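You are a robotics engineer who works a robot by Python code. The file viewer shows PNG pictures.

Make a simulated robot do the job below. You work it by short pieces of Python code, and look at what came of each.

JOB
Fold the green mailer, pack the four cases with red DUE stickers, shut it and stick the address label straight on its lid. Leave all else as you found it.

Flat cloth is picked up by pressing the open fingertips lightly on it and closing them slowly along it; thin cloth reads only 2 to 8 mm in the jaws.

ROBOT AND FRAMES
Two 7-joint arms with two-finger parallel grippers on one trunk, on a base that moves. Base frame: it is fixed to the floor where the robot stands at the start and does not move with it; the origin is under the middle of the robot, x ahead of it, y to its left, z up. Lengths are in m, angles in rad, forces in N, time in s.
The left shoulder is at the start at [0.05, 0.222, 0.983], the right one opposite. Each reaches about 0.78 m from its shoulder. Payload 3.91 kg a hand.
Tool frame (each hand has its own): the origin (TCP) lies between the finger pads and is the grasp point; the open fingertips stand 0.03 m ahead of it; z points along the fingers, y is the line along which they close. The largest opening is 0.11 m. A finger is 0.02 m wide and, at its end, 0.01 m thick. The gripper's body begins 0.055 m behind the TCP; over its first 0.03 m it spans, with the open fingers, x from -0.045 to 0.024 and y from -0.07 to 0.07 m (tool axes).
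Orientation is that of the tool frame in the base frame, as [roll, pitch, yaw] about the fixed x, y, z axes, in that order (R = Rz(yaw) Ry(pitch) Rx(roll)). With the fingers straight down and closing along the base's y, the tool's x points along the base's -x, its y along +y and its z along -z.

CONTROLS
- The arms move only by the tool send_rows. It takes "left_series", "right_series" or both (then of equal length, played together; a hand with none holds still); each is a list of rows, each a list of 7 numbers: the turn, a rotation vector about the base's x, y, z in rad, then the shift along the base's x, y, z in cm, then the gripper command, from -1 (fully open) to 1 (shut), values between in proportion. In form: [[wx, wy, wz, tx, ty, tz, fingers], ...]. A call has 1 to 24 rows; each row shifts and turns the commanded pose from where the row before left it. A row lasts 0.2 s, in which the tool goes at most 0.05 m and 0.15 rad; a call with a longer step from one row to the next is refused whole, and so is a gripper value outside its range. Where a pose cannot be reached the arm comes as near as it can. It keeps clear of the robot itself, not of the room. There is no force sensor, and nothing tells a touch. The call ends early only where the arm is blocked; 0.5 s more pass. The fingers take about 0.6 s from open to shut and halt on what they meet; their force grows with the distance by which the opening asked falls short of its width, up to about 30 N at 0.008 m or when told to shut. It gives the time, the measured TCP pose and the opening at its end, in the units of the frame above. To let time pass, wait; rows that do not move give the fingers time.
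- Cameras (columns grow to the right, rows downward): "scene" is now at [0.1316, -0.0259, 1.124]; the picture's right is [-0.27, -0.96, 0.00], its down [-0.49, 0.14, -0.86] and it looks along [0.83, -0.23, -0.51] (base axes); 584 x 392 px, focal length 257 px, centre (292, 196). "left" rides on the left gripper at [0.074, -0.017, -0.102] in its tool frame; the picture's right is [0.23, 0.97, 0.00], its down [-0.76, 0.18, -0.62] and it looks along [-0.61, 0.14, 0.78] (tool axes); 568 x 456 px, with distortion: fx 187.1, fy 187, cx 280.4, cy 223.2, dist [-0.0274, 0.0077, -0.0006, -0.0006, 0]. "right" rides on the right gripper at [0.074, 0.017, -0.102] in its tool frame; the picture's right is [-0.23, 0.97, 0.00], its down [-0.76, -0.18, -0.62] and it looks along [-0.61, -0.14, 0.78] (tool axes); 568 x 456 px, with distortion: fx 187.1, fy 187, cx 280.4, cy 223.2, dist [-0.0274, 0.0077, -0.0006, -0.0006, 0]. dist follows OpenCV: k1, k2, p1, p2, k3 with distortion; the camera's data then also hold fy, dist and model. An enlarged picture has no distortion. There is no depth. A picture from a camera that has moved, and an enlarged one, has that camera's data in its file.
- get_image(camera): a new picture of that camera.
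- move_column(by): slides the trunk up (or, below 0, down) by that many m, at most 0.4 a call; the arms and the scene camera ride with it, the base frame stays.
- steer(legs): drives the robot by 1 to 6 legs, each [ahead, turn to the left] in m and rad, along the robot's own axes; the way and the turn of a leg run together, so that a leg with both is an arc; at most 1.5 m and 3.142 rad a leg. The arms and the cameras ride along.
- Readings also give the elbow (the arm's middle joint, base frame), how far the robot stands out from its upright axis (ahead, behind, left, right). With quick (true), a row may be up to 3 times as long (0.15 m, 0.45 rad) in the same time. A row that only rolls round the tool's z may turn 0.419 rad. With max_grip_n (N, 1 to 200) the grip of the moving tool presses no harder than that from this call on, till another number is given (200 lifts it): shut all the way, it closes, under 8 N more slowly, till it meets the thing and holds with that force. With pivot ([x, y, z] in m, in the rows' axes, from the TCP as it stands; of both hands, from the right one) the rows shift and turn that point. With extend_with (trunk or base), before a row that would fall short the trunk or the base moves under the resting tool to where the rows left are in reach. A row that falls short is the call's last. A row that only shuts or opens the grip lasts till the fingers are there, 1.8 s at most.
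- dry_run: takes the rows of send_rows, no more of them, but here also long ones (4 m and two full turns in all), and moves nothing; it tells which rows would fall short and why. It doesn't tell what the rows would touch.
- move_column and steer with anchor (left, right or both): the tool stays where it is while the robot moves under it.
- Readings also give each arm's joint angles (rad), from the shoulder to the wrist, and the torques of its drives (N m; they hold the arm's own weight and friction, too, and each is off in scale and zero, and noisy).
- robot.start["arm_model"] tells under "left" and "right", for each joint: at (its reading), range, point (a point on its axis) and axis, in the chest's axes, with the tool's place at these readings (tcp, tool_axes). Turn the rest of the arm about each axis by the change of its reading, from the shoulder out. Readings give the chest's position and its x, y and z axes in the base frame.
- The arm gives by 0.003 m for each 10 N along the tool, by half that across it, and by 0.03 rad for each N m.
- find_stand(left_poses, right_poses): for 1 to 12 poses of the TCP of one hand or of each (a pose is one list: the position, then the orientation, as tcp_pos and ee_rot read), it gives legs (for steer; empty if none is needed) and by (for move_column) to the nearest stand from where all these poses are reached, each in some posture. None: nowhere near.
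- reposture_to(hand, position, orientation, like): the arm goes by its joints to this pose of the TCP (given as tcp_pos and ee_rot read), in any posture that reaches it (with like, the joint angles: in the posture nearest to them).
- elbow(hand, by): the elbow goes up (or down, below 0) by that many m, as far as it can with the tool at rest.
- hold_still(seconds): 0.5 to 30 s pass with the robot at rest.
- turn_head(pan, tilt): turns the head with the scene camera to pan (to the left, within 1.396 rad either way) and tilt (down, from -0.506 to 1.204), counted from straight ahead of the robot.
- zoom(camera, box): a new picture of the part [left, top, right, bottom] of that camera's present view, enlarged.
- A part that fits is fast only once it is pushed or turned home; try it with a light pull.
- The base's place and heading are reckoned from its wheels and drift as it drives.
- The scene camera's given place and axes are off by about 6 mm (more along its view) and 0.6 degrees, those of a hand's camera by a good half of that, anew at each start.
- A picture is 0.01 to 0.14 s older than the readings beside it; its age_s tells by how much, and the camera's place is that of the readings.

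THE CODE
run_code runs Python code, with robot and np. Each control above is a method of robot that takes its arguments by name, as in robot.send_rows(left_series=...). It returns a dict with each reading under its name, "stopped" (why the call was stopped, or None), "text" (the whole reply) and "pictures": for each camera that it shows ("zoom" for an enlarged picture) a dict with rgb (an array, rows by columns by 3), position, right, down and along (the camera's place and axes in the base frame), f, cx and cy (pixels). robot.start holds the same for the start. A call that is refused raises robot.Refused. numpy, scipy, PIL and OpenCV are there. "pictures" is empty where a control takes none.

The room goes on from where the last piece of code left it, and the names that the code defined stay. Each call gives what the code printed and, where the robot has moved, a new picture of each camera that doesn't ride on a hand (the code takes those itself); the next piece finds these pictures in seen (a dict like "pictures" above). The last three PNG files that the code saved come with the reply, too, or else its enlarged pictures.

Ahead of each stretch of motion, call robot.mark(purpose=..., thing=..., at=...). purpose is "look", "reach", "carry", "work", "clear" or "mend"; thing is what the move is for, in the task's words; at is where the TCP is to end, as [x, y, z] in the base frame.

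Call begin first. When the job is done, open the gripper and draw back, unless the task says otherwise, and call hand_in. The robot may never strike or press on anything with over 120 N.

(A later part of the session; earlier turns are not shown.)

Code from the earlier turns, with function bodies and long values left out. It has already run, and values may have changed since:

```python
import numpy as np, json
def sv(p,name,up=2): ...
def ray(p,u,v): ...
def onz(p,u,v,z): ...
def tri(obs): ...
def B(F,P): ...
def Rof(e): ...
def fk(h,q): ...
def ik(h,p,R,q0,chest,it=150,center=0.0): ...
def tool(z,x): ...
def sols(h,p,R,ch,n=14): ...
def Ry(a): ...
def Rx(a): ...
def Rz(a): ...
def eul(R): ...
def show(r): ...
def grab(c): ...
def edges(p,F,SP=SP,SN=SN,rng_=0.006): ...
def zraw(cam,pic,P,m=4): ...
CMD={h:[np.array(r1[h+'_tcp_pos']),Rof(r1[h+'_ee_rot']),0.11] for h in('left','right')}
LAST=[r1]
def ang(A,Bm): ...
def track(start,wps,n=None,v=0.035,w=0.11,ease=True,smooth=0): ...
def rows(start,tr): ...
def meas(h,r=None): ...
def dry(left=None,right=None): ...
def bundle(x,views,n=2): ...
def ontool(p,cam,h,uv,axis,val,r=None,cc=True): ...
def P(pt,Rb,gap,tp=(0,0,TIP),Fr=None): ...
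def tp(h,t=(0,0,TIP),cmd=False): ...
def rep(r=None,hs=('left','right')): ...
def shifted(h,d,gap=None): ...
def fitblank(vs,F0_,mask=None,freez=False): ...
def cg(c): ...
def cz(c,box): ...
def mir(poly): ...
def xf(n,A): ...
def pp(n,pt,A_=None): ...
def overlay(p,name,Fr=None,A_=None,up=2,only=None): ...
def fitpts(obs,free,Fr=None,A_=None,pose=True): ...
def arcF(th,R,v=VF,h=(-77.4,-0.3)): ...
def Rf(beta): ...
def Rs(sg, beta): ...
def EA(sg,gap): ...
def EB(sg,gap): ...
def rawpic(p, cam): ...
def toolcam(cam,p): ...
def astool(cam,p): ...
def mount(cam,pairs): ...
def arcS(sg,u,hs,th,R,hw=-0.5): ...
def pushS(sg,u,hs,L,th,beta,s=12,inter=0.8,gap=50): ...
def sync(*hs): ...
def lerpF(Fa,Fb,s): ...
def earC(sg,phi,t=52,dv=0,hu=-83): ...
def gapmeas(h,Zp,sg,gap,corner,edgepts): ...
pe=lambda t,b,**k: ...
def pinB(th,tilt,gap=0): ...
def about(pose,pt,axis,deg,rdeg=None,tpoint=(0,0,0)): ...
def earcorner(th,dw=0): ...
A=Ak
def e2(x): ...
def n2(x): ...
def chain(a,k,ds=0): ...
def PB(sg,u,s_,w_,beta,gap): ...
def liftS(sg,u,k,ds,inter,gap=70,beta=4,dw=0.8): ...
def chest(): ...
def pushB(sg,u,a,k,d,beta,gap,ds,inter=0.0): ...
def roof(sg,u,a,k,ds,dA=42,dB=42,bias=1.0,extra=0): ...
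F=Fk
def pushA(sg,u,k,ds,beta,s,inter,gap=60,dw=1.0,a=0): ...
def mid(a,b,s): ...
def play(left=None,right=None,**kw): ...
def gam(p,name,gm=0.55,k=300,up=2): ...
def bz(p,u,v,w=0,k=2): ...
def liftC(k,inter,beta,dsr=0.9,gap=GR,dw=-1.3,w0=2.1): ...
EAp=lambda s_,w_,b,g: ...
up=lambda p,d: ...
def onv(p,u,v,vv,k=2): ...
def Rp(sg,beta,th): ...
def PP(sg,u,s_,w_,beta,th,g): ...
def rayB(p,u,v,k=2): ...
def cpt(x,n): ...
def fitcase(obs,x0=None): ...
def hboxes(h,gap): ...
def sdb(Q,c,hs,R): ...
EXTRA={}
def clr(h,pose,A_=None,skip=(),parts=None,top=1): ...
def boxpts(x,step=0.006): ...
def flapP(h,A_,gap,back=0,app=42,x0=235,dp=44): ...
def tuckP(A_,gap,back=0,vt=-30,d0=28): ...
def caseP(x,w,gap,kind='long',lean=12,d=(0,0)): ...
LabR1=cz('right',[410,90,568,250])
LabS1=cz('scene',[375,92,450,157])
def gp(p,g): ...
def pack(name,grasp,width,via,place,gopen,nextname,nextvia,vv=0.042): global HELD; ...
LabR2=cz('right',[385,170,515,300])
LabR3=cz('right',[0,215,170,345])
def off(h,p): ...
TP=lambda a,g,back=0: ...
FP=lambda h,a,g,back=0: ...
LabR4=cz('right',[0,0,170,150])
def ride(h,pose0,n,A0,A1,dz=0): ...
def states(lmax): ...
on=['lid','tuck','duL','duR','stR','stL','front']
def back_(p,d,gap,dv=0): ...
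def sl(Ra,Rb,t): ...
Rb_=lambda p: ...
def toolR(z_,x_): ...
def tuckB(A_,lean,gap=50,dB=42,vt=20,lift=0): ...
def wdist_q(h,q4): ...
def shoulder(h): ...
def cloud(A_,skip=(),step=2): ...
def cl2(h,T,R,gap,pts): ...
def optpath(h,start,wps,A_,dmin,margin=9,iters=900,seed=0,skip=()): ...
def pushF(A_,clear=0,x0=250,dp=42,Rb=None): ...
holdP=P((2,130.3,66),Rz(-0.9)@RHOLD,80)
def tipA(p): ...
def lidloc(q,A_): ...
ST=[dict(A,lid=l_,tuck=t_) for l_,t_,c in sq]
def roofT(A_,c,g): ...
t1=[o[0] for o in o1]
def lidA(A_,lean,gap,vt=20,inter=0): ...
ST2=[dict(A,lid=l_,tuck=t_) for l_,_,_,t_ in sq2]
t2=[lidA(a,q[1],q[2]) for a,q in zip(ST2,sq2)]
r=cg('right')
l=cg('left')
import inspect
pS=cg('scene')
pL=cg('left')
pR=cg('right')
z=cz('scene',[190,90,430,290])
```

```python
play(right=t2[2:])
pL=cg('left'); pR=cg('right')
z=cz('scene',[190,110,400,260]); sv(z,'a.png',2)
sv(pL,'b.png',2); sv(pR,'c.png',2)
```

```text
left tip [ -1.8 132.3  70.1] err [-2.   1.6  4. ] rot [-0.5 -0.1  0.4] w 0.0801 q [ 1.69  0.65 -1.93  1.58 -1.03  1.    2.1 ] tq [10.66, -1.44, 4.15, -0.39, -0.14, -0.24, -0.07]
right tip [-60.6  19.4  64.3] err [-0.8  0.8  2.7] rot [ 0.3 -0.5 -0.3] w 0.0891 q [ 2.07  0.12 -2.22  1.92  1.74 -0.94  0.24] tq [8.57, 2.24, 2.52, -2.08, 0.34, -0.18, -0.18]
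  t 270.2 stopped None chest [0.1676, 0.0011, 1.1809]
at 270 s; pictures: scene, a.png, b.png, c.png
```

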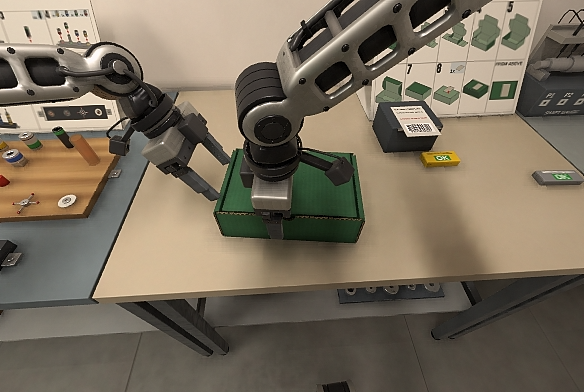

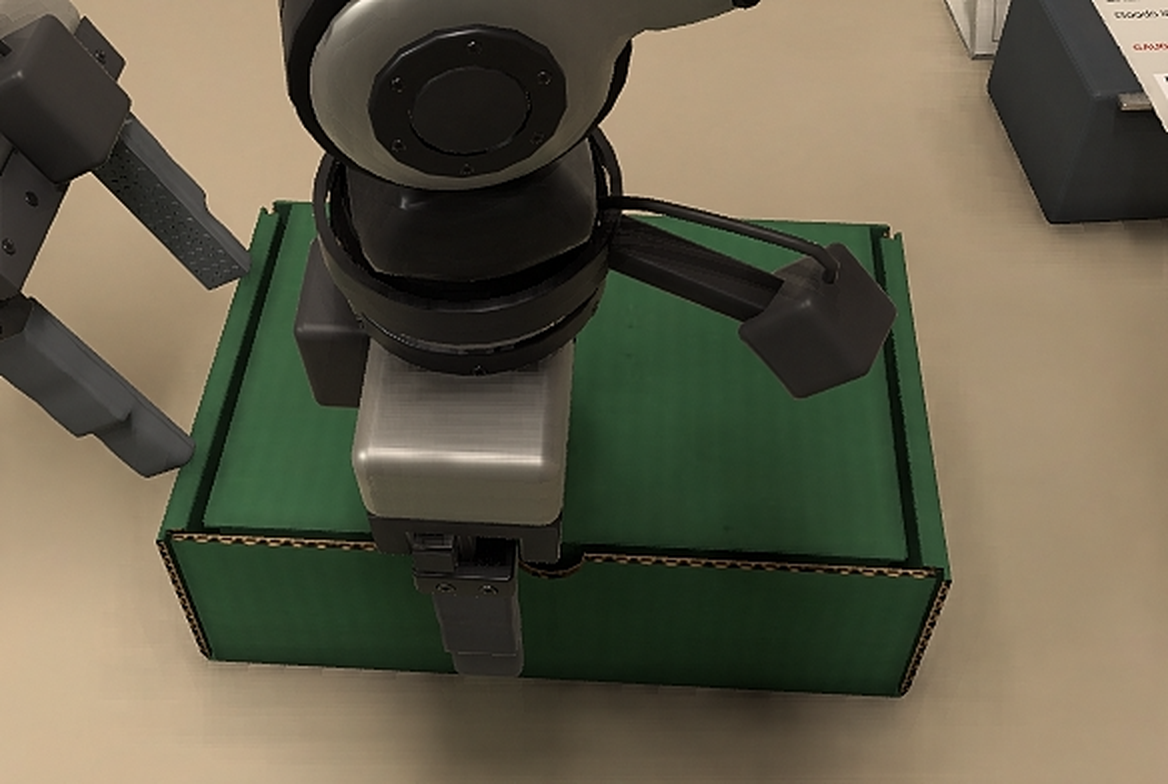

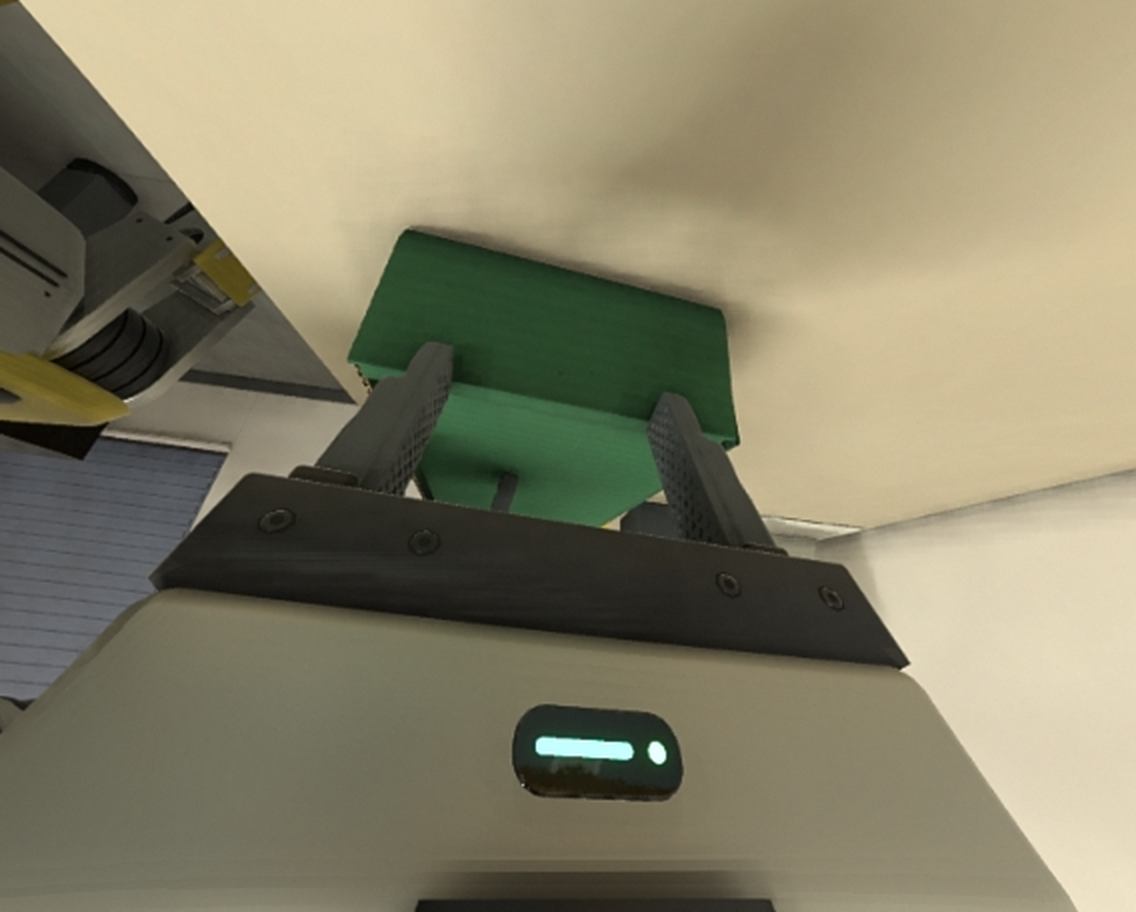

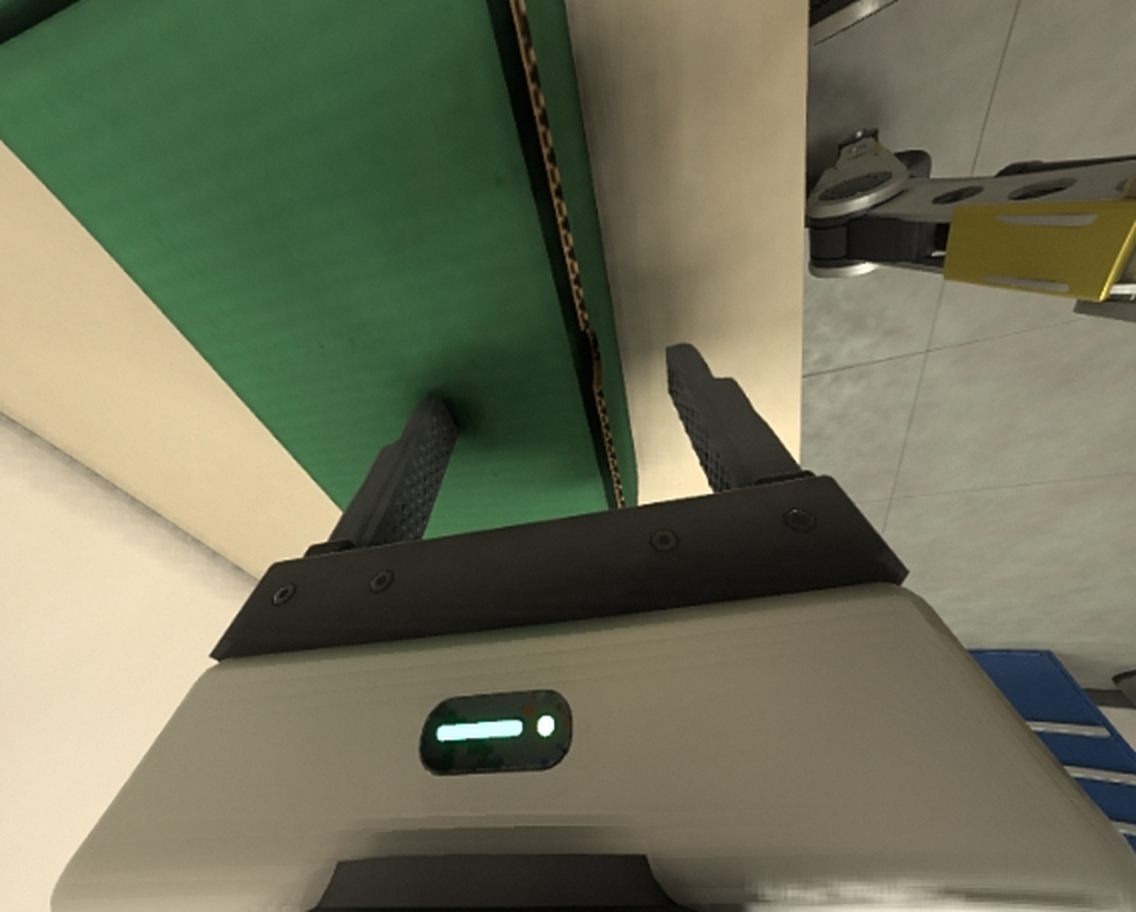

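```python
zS=cz('scene',[200,135,380,255]); sv(zS,'a.png',2)
zL=cz('left',[170,170,390,280]); sv(zL,'b.png',2)
zR=cz('right',[180,0,400,260]); sv(zR,'c.png',2)
print(CMD['right'])
print(np.round(Rb_(CMD['right']),3))
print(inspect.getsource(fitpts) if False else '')
print(A)
print(F)
```

```text
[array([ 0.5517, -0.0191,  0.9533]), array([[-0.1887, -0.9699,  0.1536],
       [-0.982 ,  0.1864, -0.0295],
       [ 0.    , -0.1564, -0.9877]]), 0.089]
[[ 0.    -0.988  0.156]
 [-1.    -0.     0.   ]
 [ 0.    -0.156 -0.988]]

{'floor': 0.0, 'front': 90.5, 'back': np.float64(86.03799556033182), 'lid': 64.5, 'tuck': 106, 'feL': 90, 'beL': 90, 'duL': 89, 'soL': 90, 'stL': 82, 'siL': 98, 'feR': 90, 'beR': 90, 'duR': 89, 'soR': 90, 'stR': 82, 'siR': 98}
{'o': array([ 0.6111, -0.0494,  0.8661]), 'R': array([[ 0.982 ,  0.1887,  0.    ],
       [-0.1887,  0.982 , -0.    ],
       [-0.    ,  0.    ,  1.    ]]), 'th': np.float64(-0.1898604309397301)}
at 270 s; pictures: a.png, b.png, c.png
```

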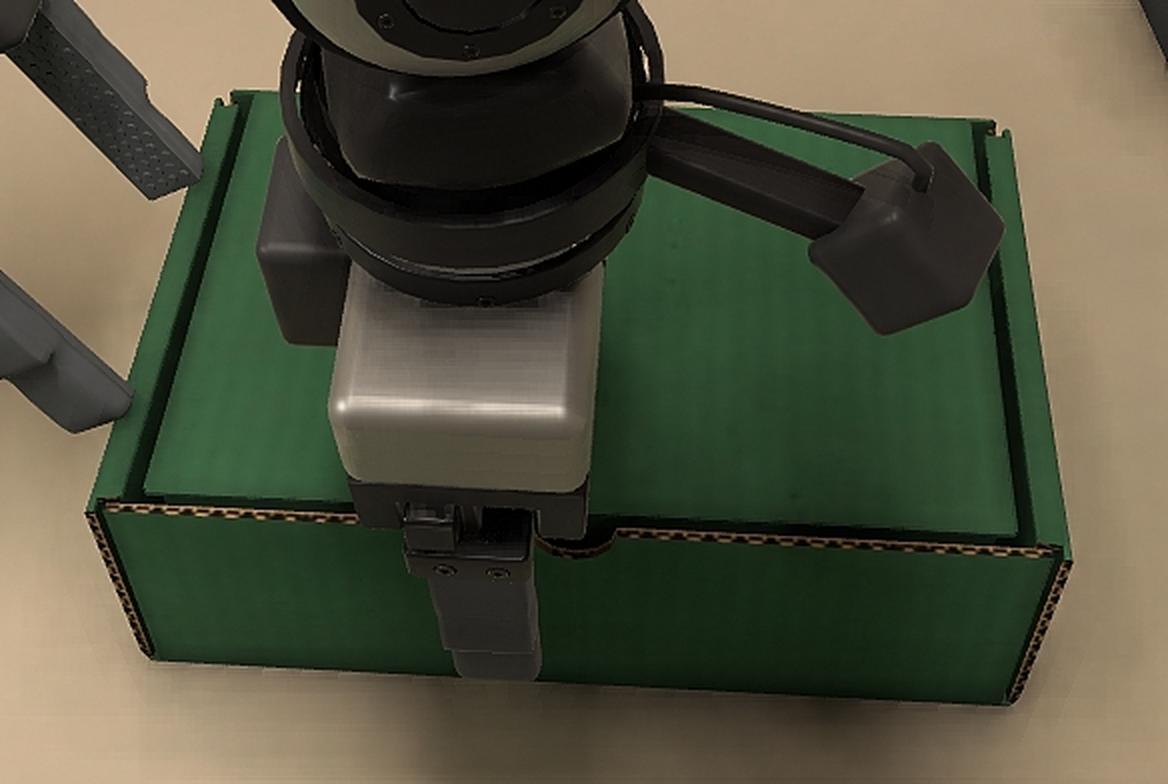

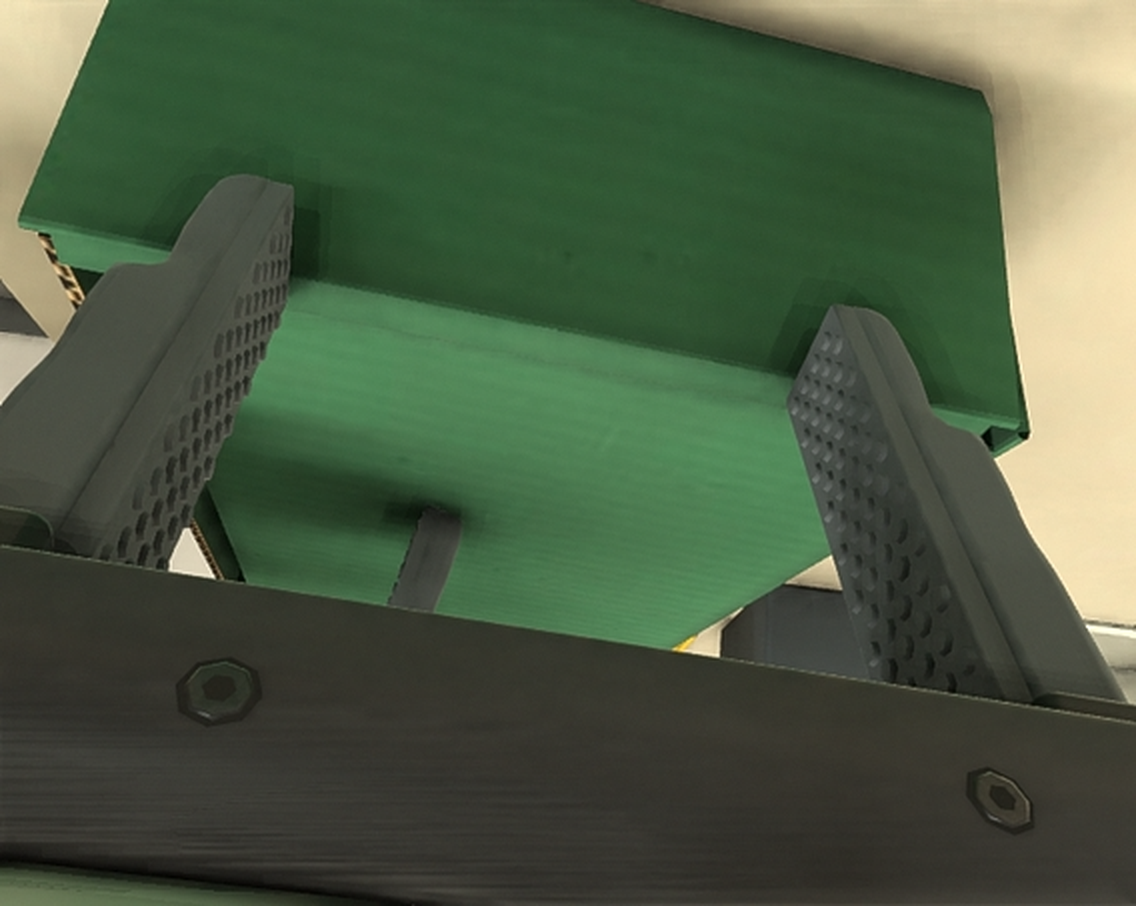

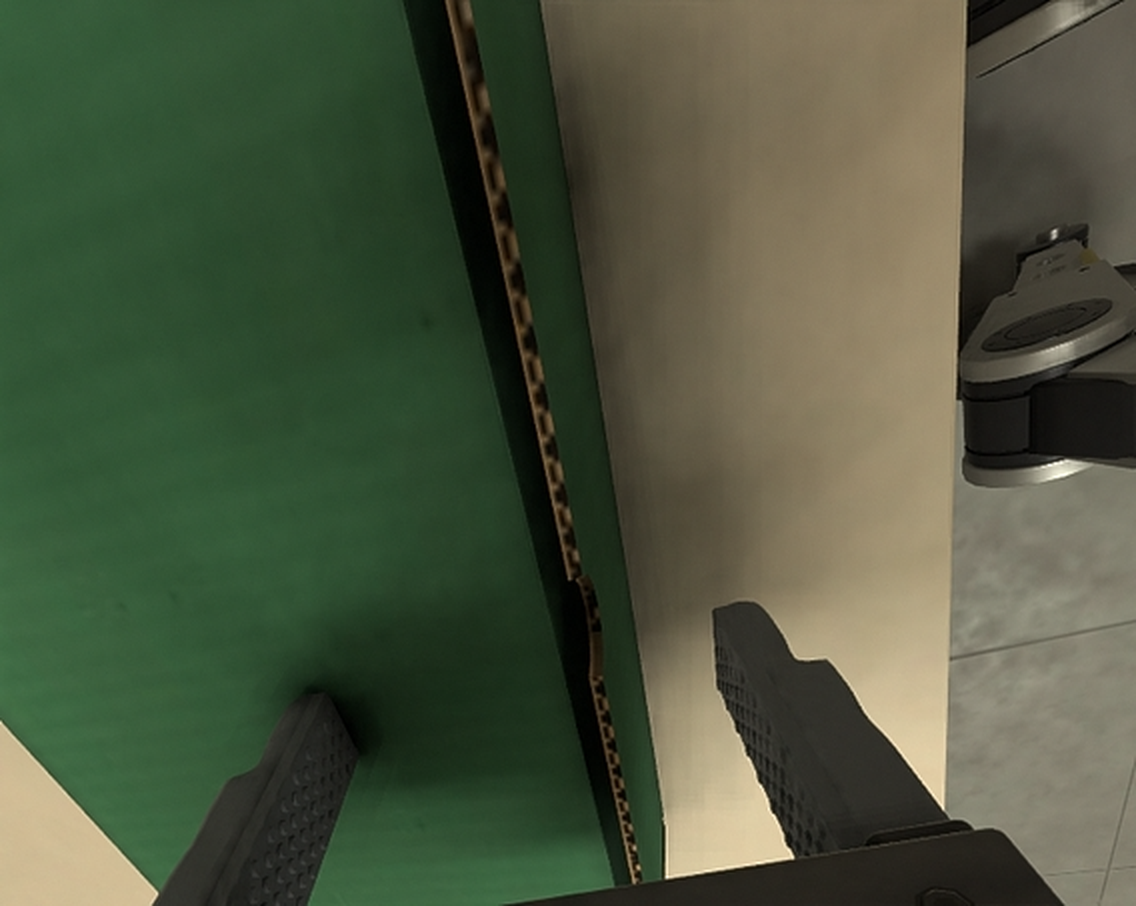

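```python
LabS2=cz('scene',[362,92,472,166]); sv(LabS2,'a.png',2)
sv(LabS1,'b.png',2)
sv(LabR2,'c.png',2)
for n in ('LabS1','LabS2','LabR1','LabR2','LabR3','LabR4'):
    p=globals()[n]; print(n,np.round(p['position'],3),p['rgb'].shape)
```

```text
LabS1 [ 0.291 -0.01   1.283] (392, 584, 3)
LabS2 [ 0.291 -0.01   1.283] (392, 584, 3)
LabR1 [ 0.637 -0.521  1.012] (453, 568, 3)
LabR2 [ 0.516 -0.351  1.036] (453, 568, 3)
LabR3 [ 0.476 -0.45   1.046] (453, 568, 3)
LabR4 [ 0.619 -0.384  1.127] (453, 568, 3)
at 270 s; pictures: a.png, b.png, c.png
```

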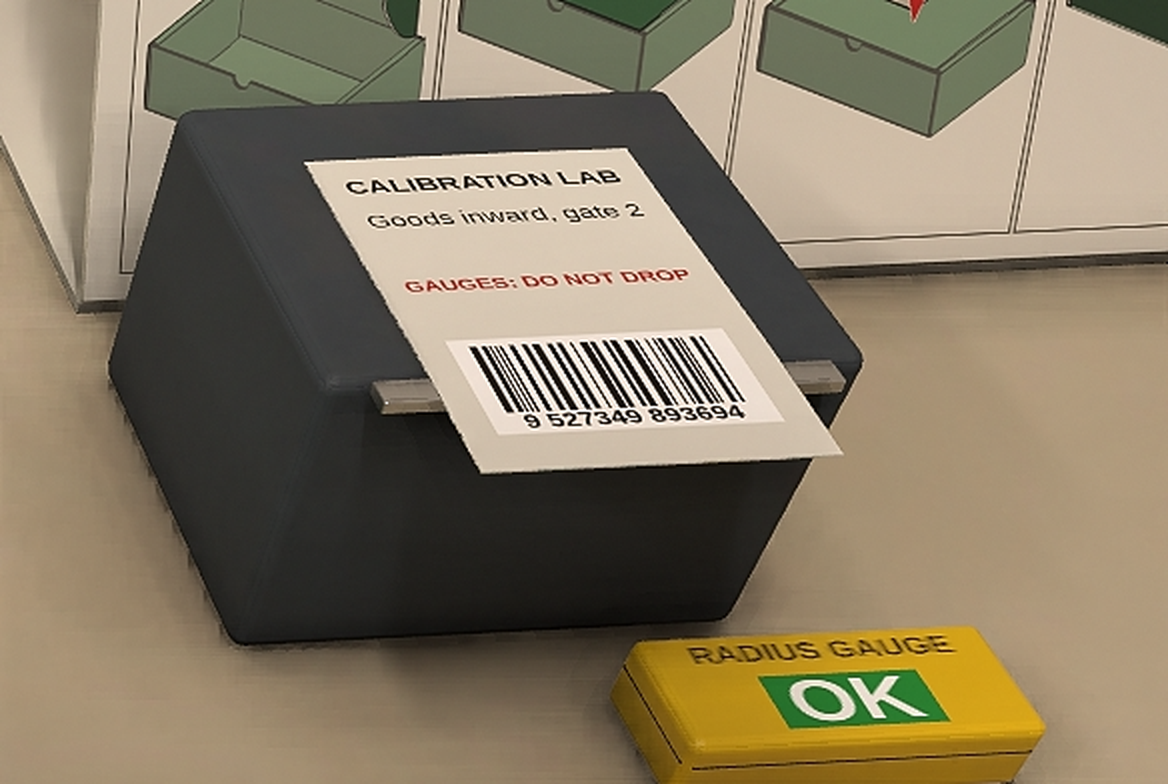

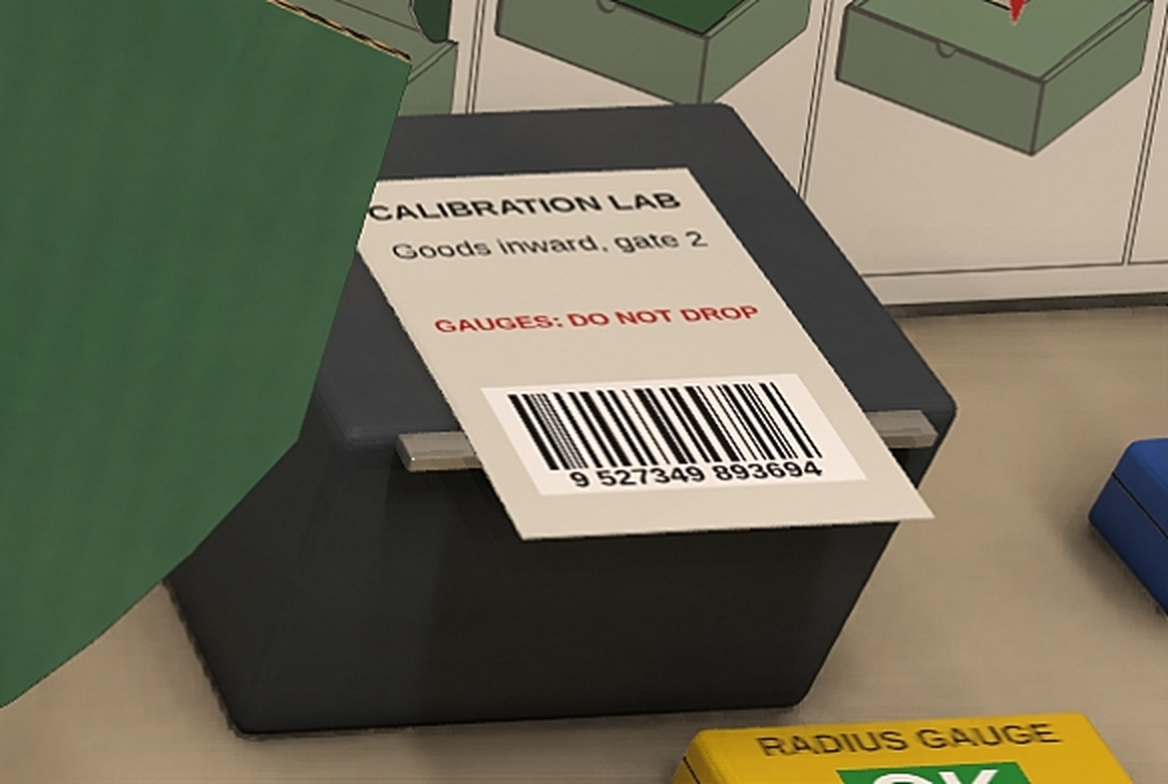

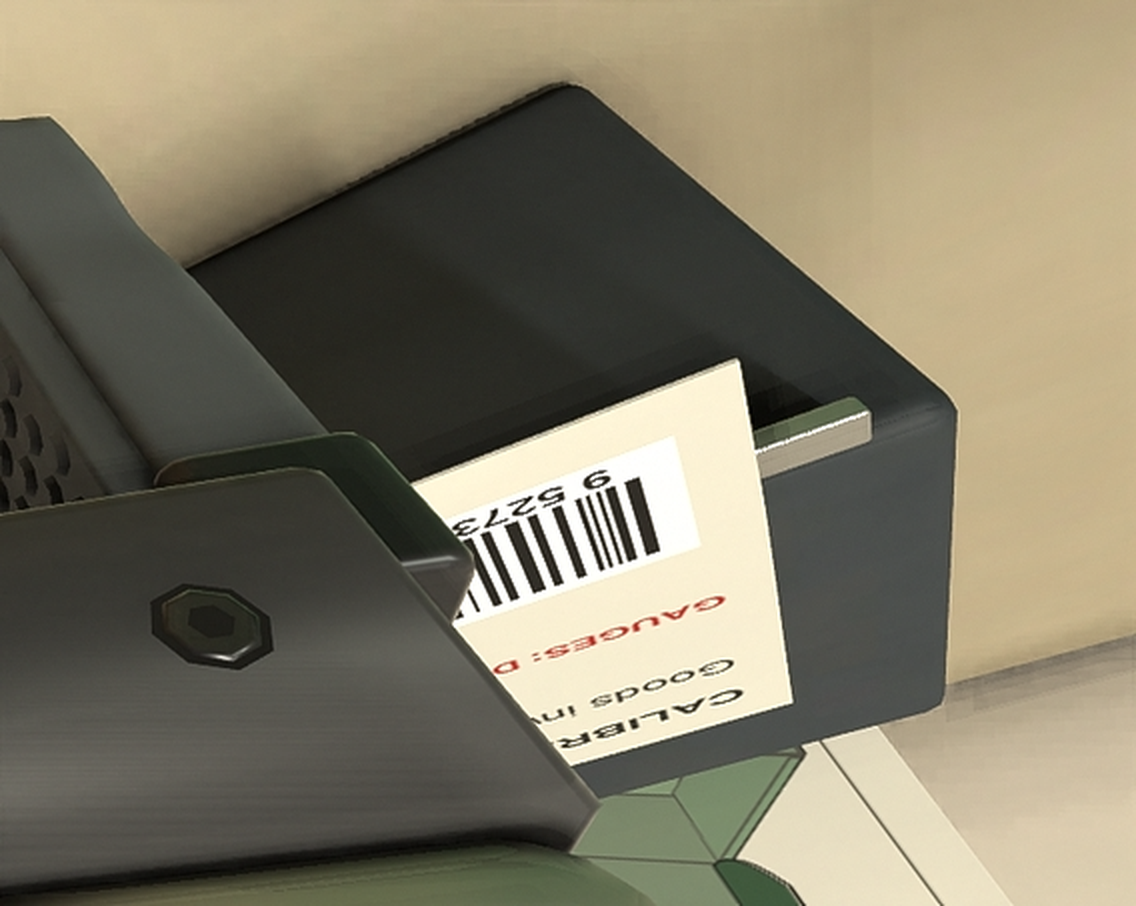

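```python
from scipy.optimize import least_squares
obsL=[(LabS2,'FL',482,473),(LabS2,'FR',843,454),(LabS2,'BR',626,149),(LabS2,'BL',304,161),
      (LabS1,'FL',523,539),(LabS1,'FR',935,517),(LabS1,'BR',688,168),
      (LabR1,'BR',416,747),(LabR1,'BL',940,668),
      (LabR2,'FL',738,359),(LabR2,'BL',793,702),
      (LabR3,'FR',540,380),(LabR3,'BR',26,534),(LabR3,'BL',464,726)]
def labc(x):
    cx,cy,cz_,yaw,L,Wd=x[:6]
    R=np.array([[np.cos(yaw),-np.sin(yaw),0],[np.sin(yaw),np.cos(yaw),0],[0,0,1]])
    c=np.array([cx,cy,cz_])
    return {k:c+R@np.array([a*L/2,b*Wd/2,0]) for k,(a,b) in {'FL':(-1,1),'FR':(-1,-1),'BL':(1,1),'BR':(1,-1)}.items()}
def res(x,obs=obsL):
    C=labc(x); r=[]
    for p,k,u,v in obs:
        o=np.array(p['position']); d=ray(p,u/2,v/2)
        d=np.array(d if np.ndim(d)==1 else d[1]); d=d/np.linalg.norm(d)
        e=C[k]-o; r+=list((e-d*(e@d))*1000)
    return np.array(r)
print(ray(LabS2,200,200))
s=least_squares(res,[0.77,-0.38,0.94,0,0.1,0.07])
print(s.x, np.degrees(s.x[3])); print(np.round(s.fun.reshape(-1,3),1))
for k,v in labc(s.x).items(): print(k,np.round(v,4),np.round(B(F,v)*1000,1))
LABX=s.x.copy()
# dispenser
for nm,o in {'lipL':[(LabS2,383/2,404/2),(LabR2,866/2,412/2)],'botFL':[(LabS2,237/2,643/2),(LabR2,570/2,84/2)],'topFL':[(LabS2,328/2,385/2),(LabR2,953/2,405/2)],'topBL':[(LabS2,185/2,113/2),(LabR2,943/2,703/2)]}.items():
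    print(nm,tri(o))
sv(LabR4,'a.png',2); sv(LabR3,'b.png',2); sv(LabR1,'c.png',2)
```

```text
(array([ 0.2908, -0.01  ,  1.2835]), array([ 0.6978, -0.4675, -0.5426]))
[ 0.7635 -0.3549  0.9386 -0.0579  0.115   0.0758] -3.3190522469903656
[[-0.1  0.1 -0.2]
 [-0.5 -0.1 -0.5]
 [-0.2  0.2 -0.5]
 [-0.4 -0.  -0.6]
 [-0.   0.1 -0.2]
 [-0.5  0.  -0.6]
 [-0.3  0.4 -0.8]
 [ 0.8 -0.7  0.7]
 [ 1.2 -0.9  0.4]
 [ 1.  -1.   1.5]
 [ 0.6 -1.8  1.2]
 [ 0.2  0.5  0.7]
 [ 0.1 -0.3  0.1]
 [-1.6  3.6 -1. ]]
FL [ 0.7083 -0.3138  0.9386] [ 145.3 -241.3   72.5]
FR [ 0.7039 -0.3894  0.9386] [ 155.3 -316.4   72.5]
BL [ 0.8231 -0.3204  0.9386] [ 259.4 -226.1   72.5]
BR [ 0.8187 -0.3961  0.9386] [ 269.3 -301.3   72.5]
lipL (array([ 0.7331, -0.3028,  0.9376]), [0.001, 0.001])
botFL (array([ 0.7415, -0.2949,  0.866 ]), [0.0012, 0.0012])
topFL (array([ 0.7416, -0.2944,  0.9369]), [0.0012, 0.0012])
topBL (array([ 0.8475, -0.3003,  0.9375]), [0.0014, 0.0014])
at 270 s; pictures: a.png, b.png, c.png
```

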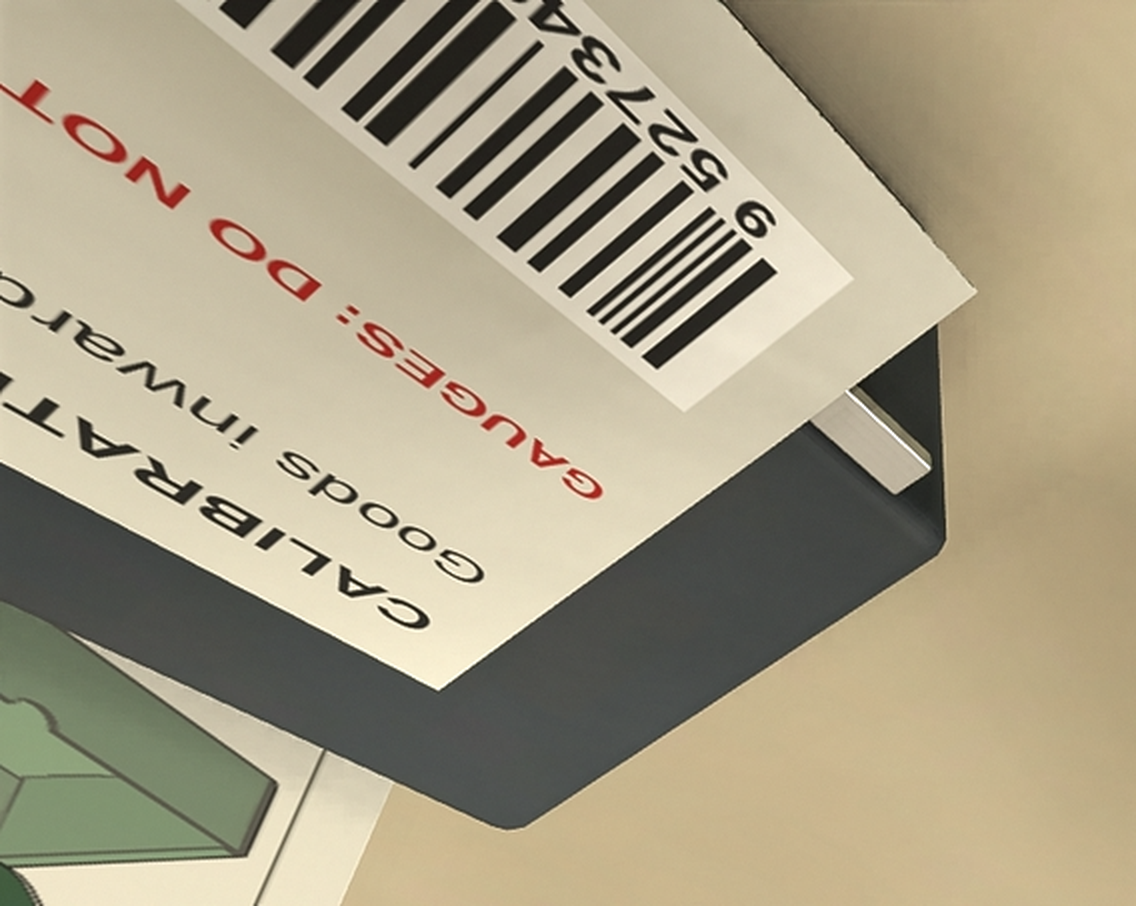

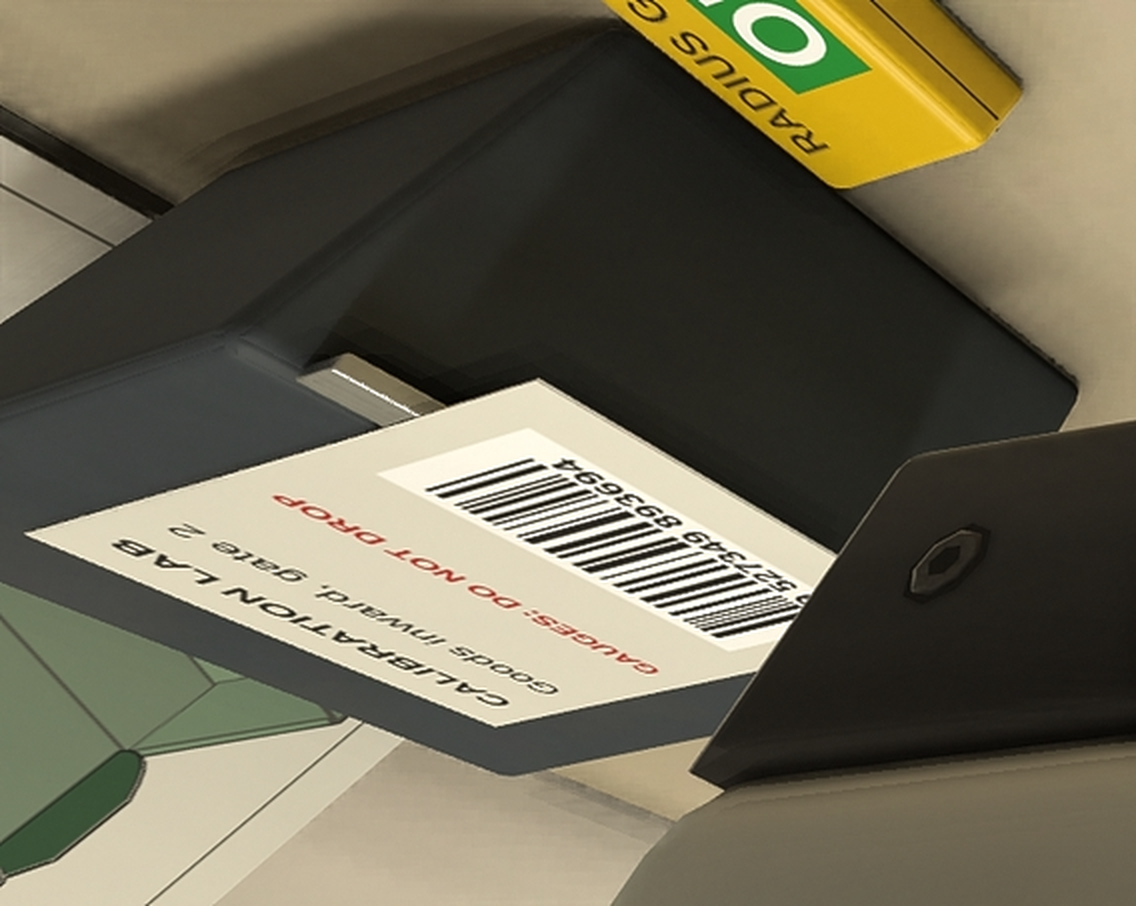

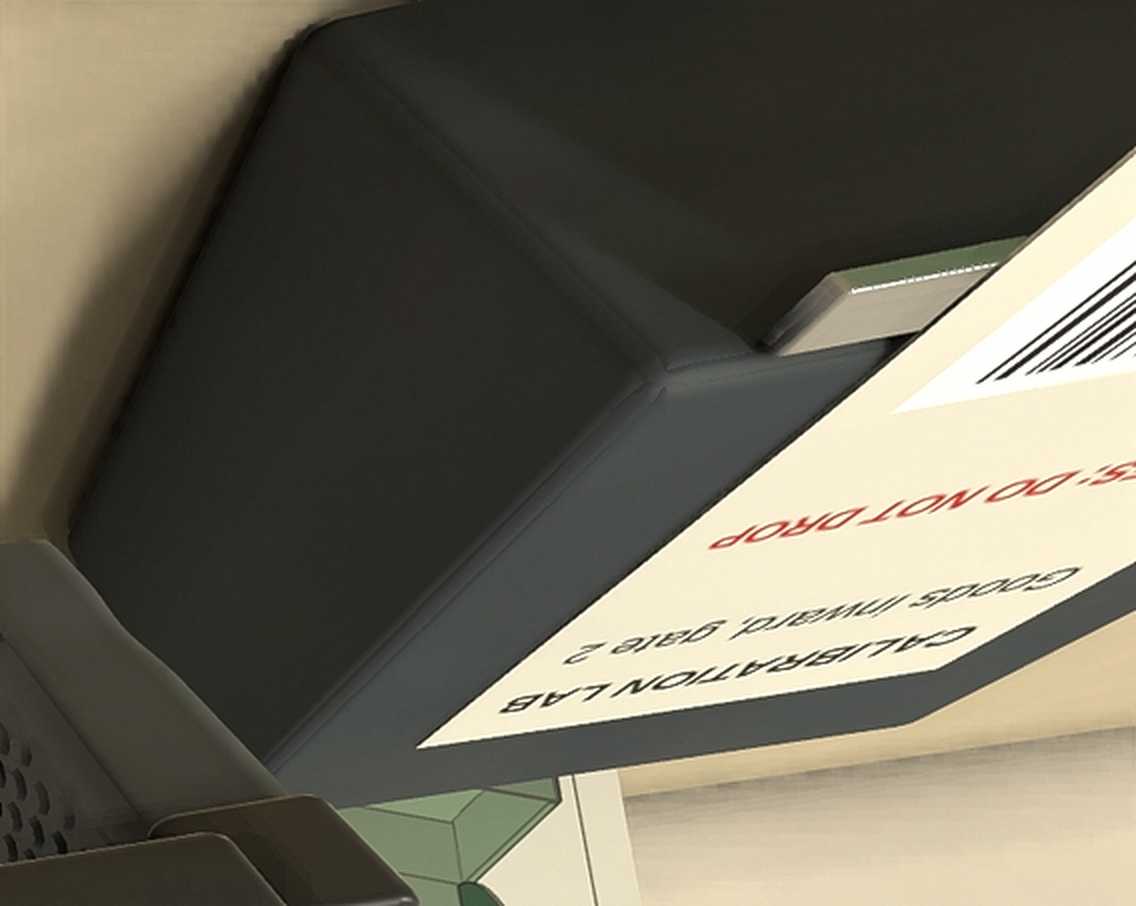

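```python
z=cz('scene',[425,55,525,120]); sv(z,'a.png',2)
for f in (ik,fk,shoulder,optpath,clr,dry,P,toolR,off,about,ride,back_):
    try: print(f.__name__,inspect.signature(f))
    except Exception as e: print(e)
am=robot.start['arm_model']
for h in ('left','right'):
    J=am[h]['joints'] if 'joints' in am[h] else am[h]
    try: print(h,[np.round(j['range'],2).tolist() for j in J])
    except Exception as e: print(am[h].keys())
print(shoulder('right'),shoulder('left'))
print(EXTRA)
for u,v in ((96,299),(300,287),(583,270)): print(np.round(onz(pS,u,v,0.8635),3))
print(LAST.keys())
```

```text
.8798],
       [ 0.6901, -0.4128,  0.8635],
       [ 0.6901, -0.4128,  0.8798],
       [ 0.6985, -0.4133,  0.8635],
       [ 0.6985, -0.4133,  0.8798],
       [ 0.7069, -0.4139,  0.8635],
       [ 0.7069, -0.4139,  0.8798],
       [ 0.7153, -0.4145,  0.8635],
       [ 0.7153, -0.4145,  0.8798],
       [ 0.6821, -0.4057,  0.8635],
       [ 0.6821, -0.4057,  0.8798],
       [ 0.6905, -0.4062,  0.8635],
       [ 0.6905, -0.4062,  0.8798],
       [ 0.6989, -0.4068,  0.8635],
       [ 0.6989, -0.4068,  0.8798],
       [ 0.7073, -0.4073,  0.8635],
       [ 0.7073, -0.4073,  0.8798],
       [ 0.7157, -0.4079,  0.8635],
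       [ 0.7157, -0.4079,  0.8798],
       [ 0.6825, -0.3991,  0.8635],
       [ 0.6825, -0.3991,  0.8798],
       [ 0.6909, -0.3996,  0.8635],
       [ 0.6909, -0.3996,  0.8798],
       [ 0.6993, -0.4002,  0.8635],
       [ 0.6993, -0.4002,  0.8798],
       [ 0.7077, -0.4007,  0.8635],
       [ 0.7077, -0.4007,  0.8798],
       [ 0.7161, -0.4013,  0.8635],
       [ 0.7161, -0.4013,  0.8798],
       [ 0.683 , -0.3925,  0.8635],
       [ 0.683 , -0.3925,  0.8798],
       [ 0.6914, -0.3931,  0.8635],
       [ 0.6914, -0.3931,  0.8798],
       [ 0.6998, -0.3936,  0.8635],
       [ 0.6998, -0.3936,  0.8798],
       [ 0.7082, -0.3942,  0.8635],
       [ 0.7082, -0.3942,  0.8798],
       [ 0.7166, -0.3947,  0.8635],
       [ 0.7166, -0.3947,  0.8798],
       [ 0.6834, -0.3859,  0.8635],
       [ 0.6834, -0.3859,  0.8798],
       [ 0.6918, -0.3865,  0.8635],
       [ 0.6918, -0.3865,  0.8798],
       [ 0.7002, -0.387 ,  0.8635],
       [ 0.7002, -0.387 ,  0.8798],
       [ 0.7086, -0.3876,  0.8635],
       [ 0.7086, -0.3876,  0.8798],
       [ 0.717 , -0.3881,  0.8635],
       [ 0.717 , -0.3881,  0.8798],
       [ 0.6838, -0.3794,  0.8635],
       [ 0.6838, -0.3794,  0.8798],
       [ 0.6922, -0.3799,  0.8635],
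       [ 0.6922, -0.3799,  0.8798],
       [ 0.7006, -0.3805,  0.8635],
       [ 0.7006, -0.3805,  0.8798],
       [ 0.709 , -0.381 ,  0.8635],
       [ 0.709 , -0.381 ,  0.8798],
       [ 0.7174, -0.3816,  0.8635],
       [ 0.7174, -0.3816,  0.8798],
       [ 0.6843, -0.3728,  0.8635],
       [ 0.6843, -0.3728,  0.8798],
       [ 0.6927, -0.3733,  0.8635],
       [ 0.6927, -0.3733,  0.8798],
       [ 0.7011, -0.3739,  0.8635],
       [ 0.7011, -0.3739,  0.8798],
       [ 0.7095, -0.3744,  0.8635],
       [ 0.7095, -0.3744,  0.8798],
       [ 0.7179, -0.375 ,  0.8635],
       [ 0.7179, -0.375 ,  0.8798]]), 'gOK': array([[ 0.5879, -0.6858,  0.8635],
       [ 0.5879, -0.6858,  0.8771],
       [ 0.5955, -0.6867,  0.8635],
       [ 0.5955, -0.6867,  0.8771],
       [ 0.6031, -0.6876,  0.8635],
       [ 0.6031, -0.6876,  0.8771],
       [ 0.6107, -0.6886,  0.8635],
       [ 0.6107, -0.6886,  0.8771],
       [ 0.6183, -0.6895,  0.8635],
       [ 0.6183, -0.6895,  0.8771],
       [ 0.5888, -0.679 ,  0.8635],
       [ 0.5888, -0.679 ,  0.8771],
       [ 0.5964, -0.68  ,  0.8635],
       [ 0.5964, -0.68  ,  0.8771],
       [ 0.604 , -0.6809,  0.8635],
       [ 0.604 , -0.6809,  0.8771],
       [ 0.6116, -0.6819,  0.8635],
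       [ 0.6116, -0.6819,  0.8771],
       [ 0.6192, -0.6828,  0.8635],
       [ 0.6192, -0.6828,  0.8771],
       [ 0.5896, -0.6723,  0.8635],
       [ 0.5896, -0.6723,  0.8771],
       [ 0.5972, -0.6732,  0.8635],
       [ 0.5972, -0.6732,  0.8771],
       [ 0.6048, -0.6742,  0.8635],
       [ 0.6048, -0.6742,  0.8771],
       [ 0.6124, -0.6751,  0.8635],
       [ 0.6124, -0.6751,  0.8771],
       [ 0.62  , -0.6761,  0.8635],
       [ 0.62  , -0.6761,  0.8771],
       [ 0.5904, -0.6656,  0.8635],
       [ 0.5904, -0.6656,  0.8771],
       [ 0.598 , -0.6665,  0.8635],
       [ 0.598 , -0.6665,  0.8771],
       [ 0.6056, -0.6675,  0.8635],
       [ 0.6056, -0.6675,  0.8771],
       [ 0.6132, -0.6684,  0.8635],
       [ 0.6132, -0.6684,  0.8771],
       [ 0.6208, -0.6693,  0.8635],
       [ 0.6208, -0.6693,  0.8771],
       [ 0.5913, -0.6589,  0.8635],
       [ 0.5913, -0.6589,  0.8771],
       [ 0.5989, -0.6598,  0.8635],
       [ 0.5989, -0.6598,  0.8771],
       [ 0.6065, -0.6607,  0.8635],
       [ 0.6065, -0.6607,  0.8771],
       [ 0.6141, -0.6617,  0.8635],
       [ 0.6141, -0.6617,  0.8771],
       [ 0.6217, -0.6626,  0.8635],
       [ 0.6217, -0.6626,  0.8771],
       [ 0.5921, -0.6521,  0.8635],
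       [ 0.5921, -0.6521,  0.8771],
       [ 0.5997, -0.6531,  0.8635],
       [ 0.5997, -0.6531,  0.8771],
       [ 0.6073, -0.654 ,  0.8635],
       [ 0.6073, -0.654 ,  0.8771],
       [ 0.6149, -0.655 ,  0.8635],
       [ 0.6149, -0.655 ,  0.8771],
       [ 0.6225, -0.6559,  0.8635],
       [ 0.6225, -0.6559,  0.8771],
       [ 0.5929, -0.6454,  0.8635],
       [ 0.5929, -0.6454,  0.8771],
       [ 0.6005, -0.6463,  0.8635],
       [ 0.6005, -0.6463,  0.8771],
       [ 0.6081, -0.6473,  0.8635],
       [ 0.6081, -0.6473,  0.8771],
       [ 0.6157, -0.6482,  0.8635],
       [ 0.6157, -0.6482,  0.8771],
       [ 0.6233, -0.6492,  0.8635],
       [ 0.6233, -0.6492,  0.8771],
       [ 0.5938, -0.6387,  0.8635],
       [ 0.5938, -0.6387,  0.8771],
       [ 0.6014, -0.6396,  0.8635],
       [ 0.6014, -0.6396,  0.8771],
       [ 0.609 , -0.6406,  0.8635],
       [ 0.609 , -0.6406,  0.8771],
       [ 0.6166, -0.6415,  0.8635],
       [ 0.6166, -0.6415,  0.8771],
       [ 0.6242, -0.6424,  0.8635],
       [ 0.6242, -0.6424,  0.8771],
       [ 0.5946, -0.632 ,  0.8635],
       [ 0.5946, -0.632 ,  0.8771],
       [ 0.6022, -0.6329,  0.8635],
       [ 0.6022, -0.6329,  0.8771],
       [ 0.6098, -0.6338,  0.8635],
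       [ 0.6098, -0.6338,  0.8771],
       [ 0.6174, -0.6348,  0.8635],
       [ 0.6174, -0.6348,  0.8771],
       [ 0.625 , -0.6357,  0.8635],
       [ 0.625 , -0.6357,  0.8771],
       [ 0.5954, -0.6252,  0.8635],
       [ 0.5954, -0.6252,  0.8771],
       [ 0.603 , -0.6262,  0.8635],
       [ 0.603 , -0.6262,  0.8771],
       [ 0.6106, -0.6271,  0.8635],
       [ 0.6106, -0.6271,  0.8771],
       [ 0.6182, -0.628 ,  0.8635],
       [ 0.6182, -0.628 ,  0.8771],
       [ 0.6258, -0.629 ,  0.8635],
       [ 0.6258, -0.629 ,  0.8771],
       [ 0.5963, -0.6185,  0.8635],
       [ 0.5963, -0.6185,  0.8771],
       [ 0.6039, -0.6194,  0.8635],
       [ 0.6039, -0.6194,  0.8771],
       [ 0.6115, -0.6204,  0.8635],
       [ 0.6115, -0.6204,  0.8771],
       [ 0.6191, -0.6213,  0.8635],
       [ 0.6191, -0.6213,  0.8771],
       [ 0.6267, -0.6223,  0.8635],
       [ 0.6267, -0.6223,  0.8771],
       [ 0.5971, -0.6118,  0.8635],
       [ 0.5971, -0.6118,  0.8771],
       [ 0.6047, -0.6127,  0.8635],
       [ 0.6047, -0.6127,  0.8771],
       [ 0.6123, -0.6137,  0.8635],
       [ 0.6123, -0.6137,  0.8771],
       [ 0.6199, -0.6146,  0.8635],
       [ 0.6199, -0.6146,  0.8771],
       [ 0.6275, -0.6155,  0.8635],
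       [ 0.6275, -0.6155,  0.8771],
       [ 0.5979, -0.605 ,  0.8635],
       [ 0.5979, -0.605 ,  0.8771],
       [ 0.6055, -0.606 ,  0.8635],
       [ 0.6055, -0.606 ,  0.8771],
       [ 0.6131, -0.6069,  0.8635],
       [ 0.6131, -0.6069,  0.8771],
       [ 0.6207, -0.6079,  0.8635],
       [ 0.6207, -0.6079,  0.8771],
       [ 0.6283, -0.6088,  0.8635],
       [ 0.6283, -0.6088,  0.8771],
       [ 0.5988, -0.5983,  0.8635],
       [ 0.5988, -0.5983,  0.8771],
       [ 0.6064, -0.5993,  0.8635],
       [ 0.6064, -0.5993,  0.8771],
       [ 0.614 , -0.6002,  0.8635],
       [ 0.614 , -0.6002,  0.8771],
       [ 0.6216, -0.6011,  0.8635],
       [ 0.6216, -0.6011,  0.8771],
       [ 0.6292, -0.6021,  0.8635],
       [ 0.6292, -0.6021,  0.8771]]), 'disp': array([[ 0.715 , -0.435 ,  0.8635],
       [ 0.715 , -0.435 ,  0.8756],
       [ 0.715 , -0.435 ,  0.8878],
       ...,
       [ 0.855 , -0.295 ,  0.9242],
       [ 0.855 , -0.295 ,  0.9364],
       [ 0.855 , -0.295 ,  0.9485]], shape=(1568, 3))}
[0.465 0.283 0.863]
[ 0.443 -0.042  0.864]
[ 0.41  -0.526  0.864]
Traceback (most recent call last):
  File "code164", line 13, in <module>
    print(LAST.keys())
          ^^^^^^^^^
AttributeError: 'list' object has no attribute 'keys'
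at 270 s; pictures: a.png
```

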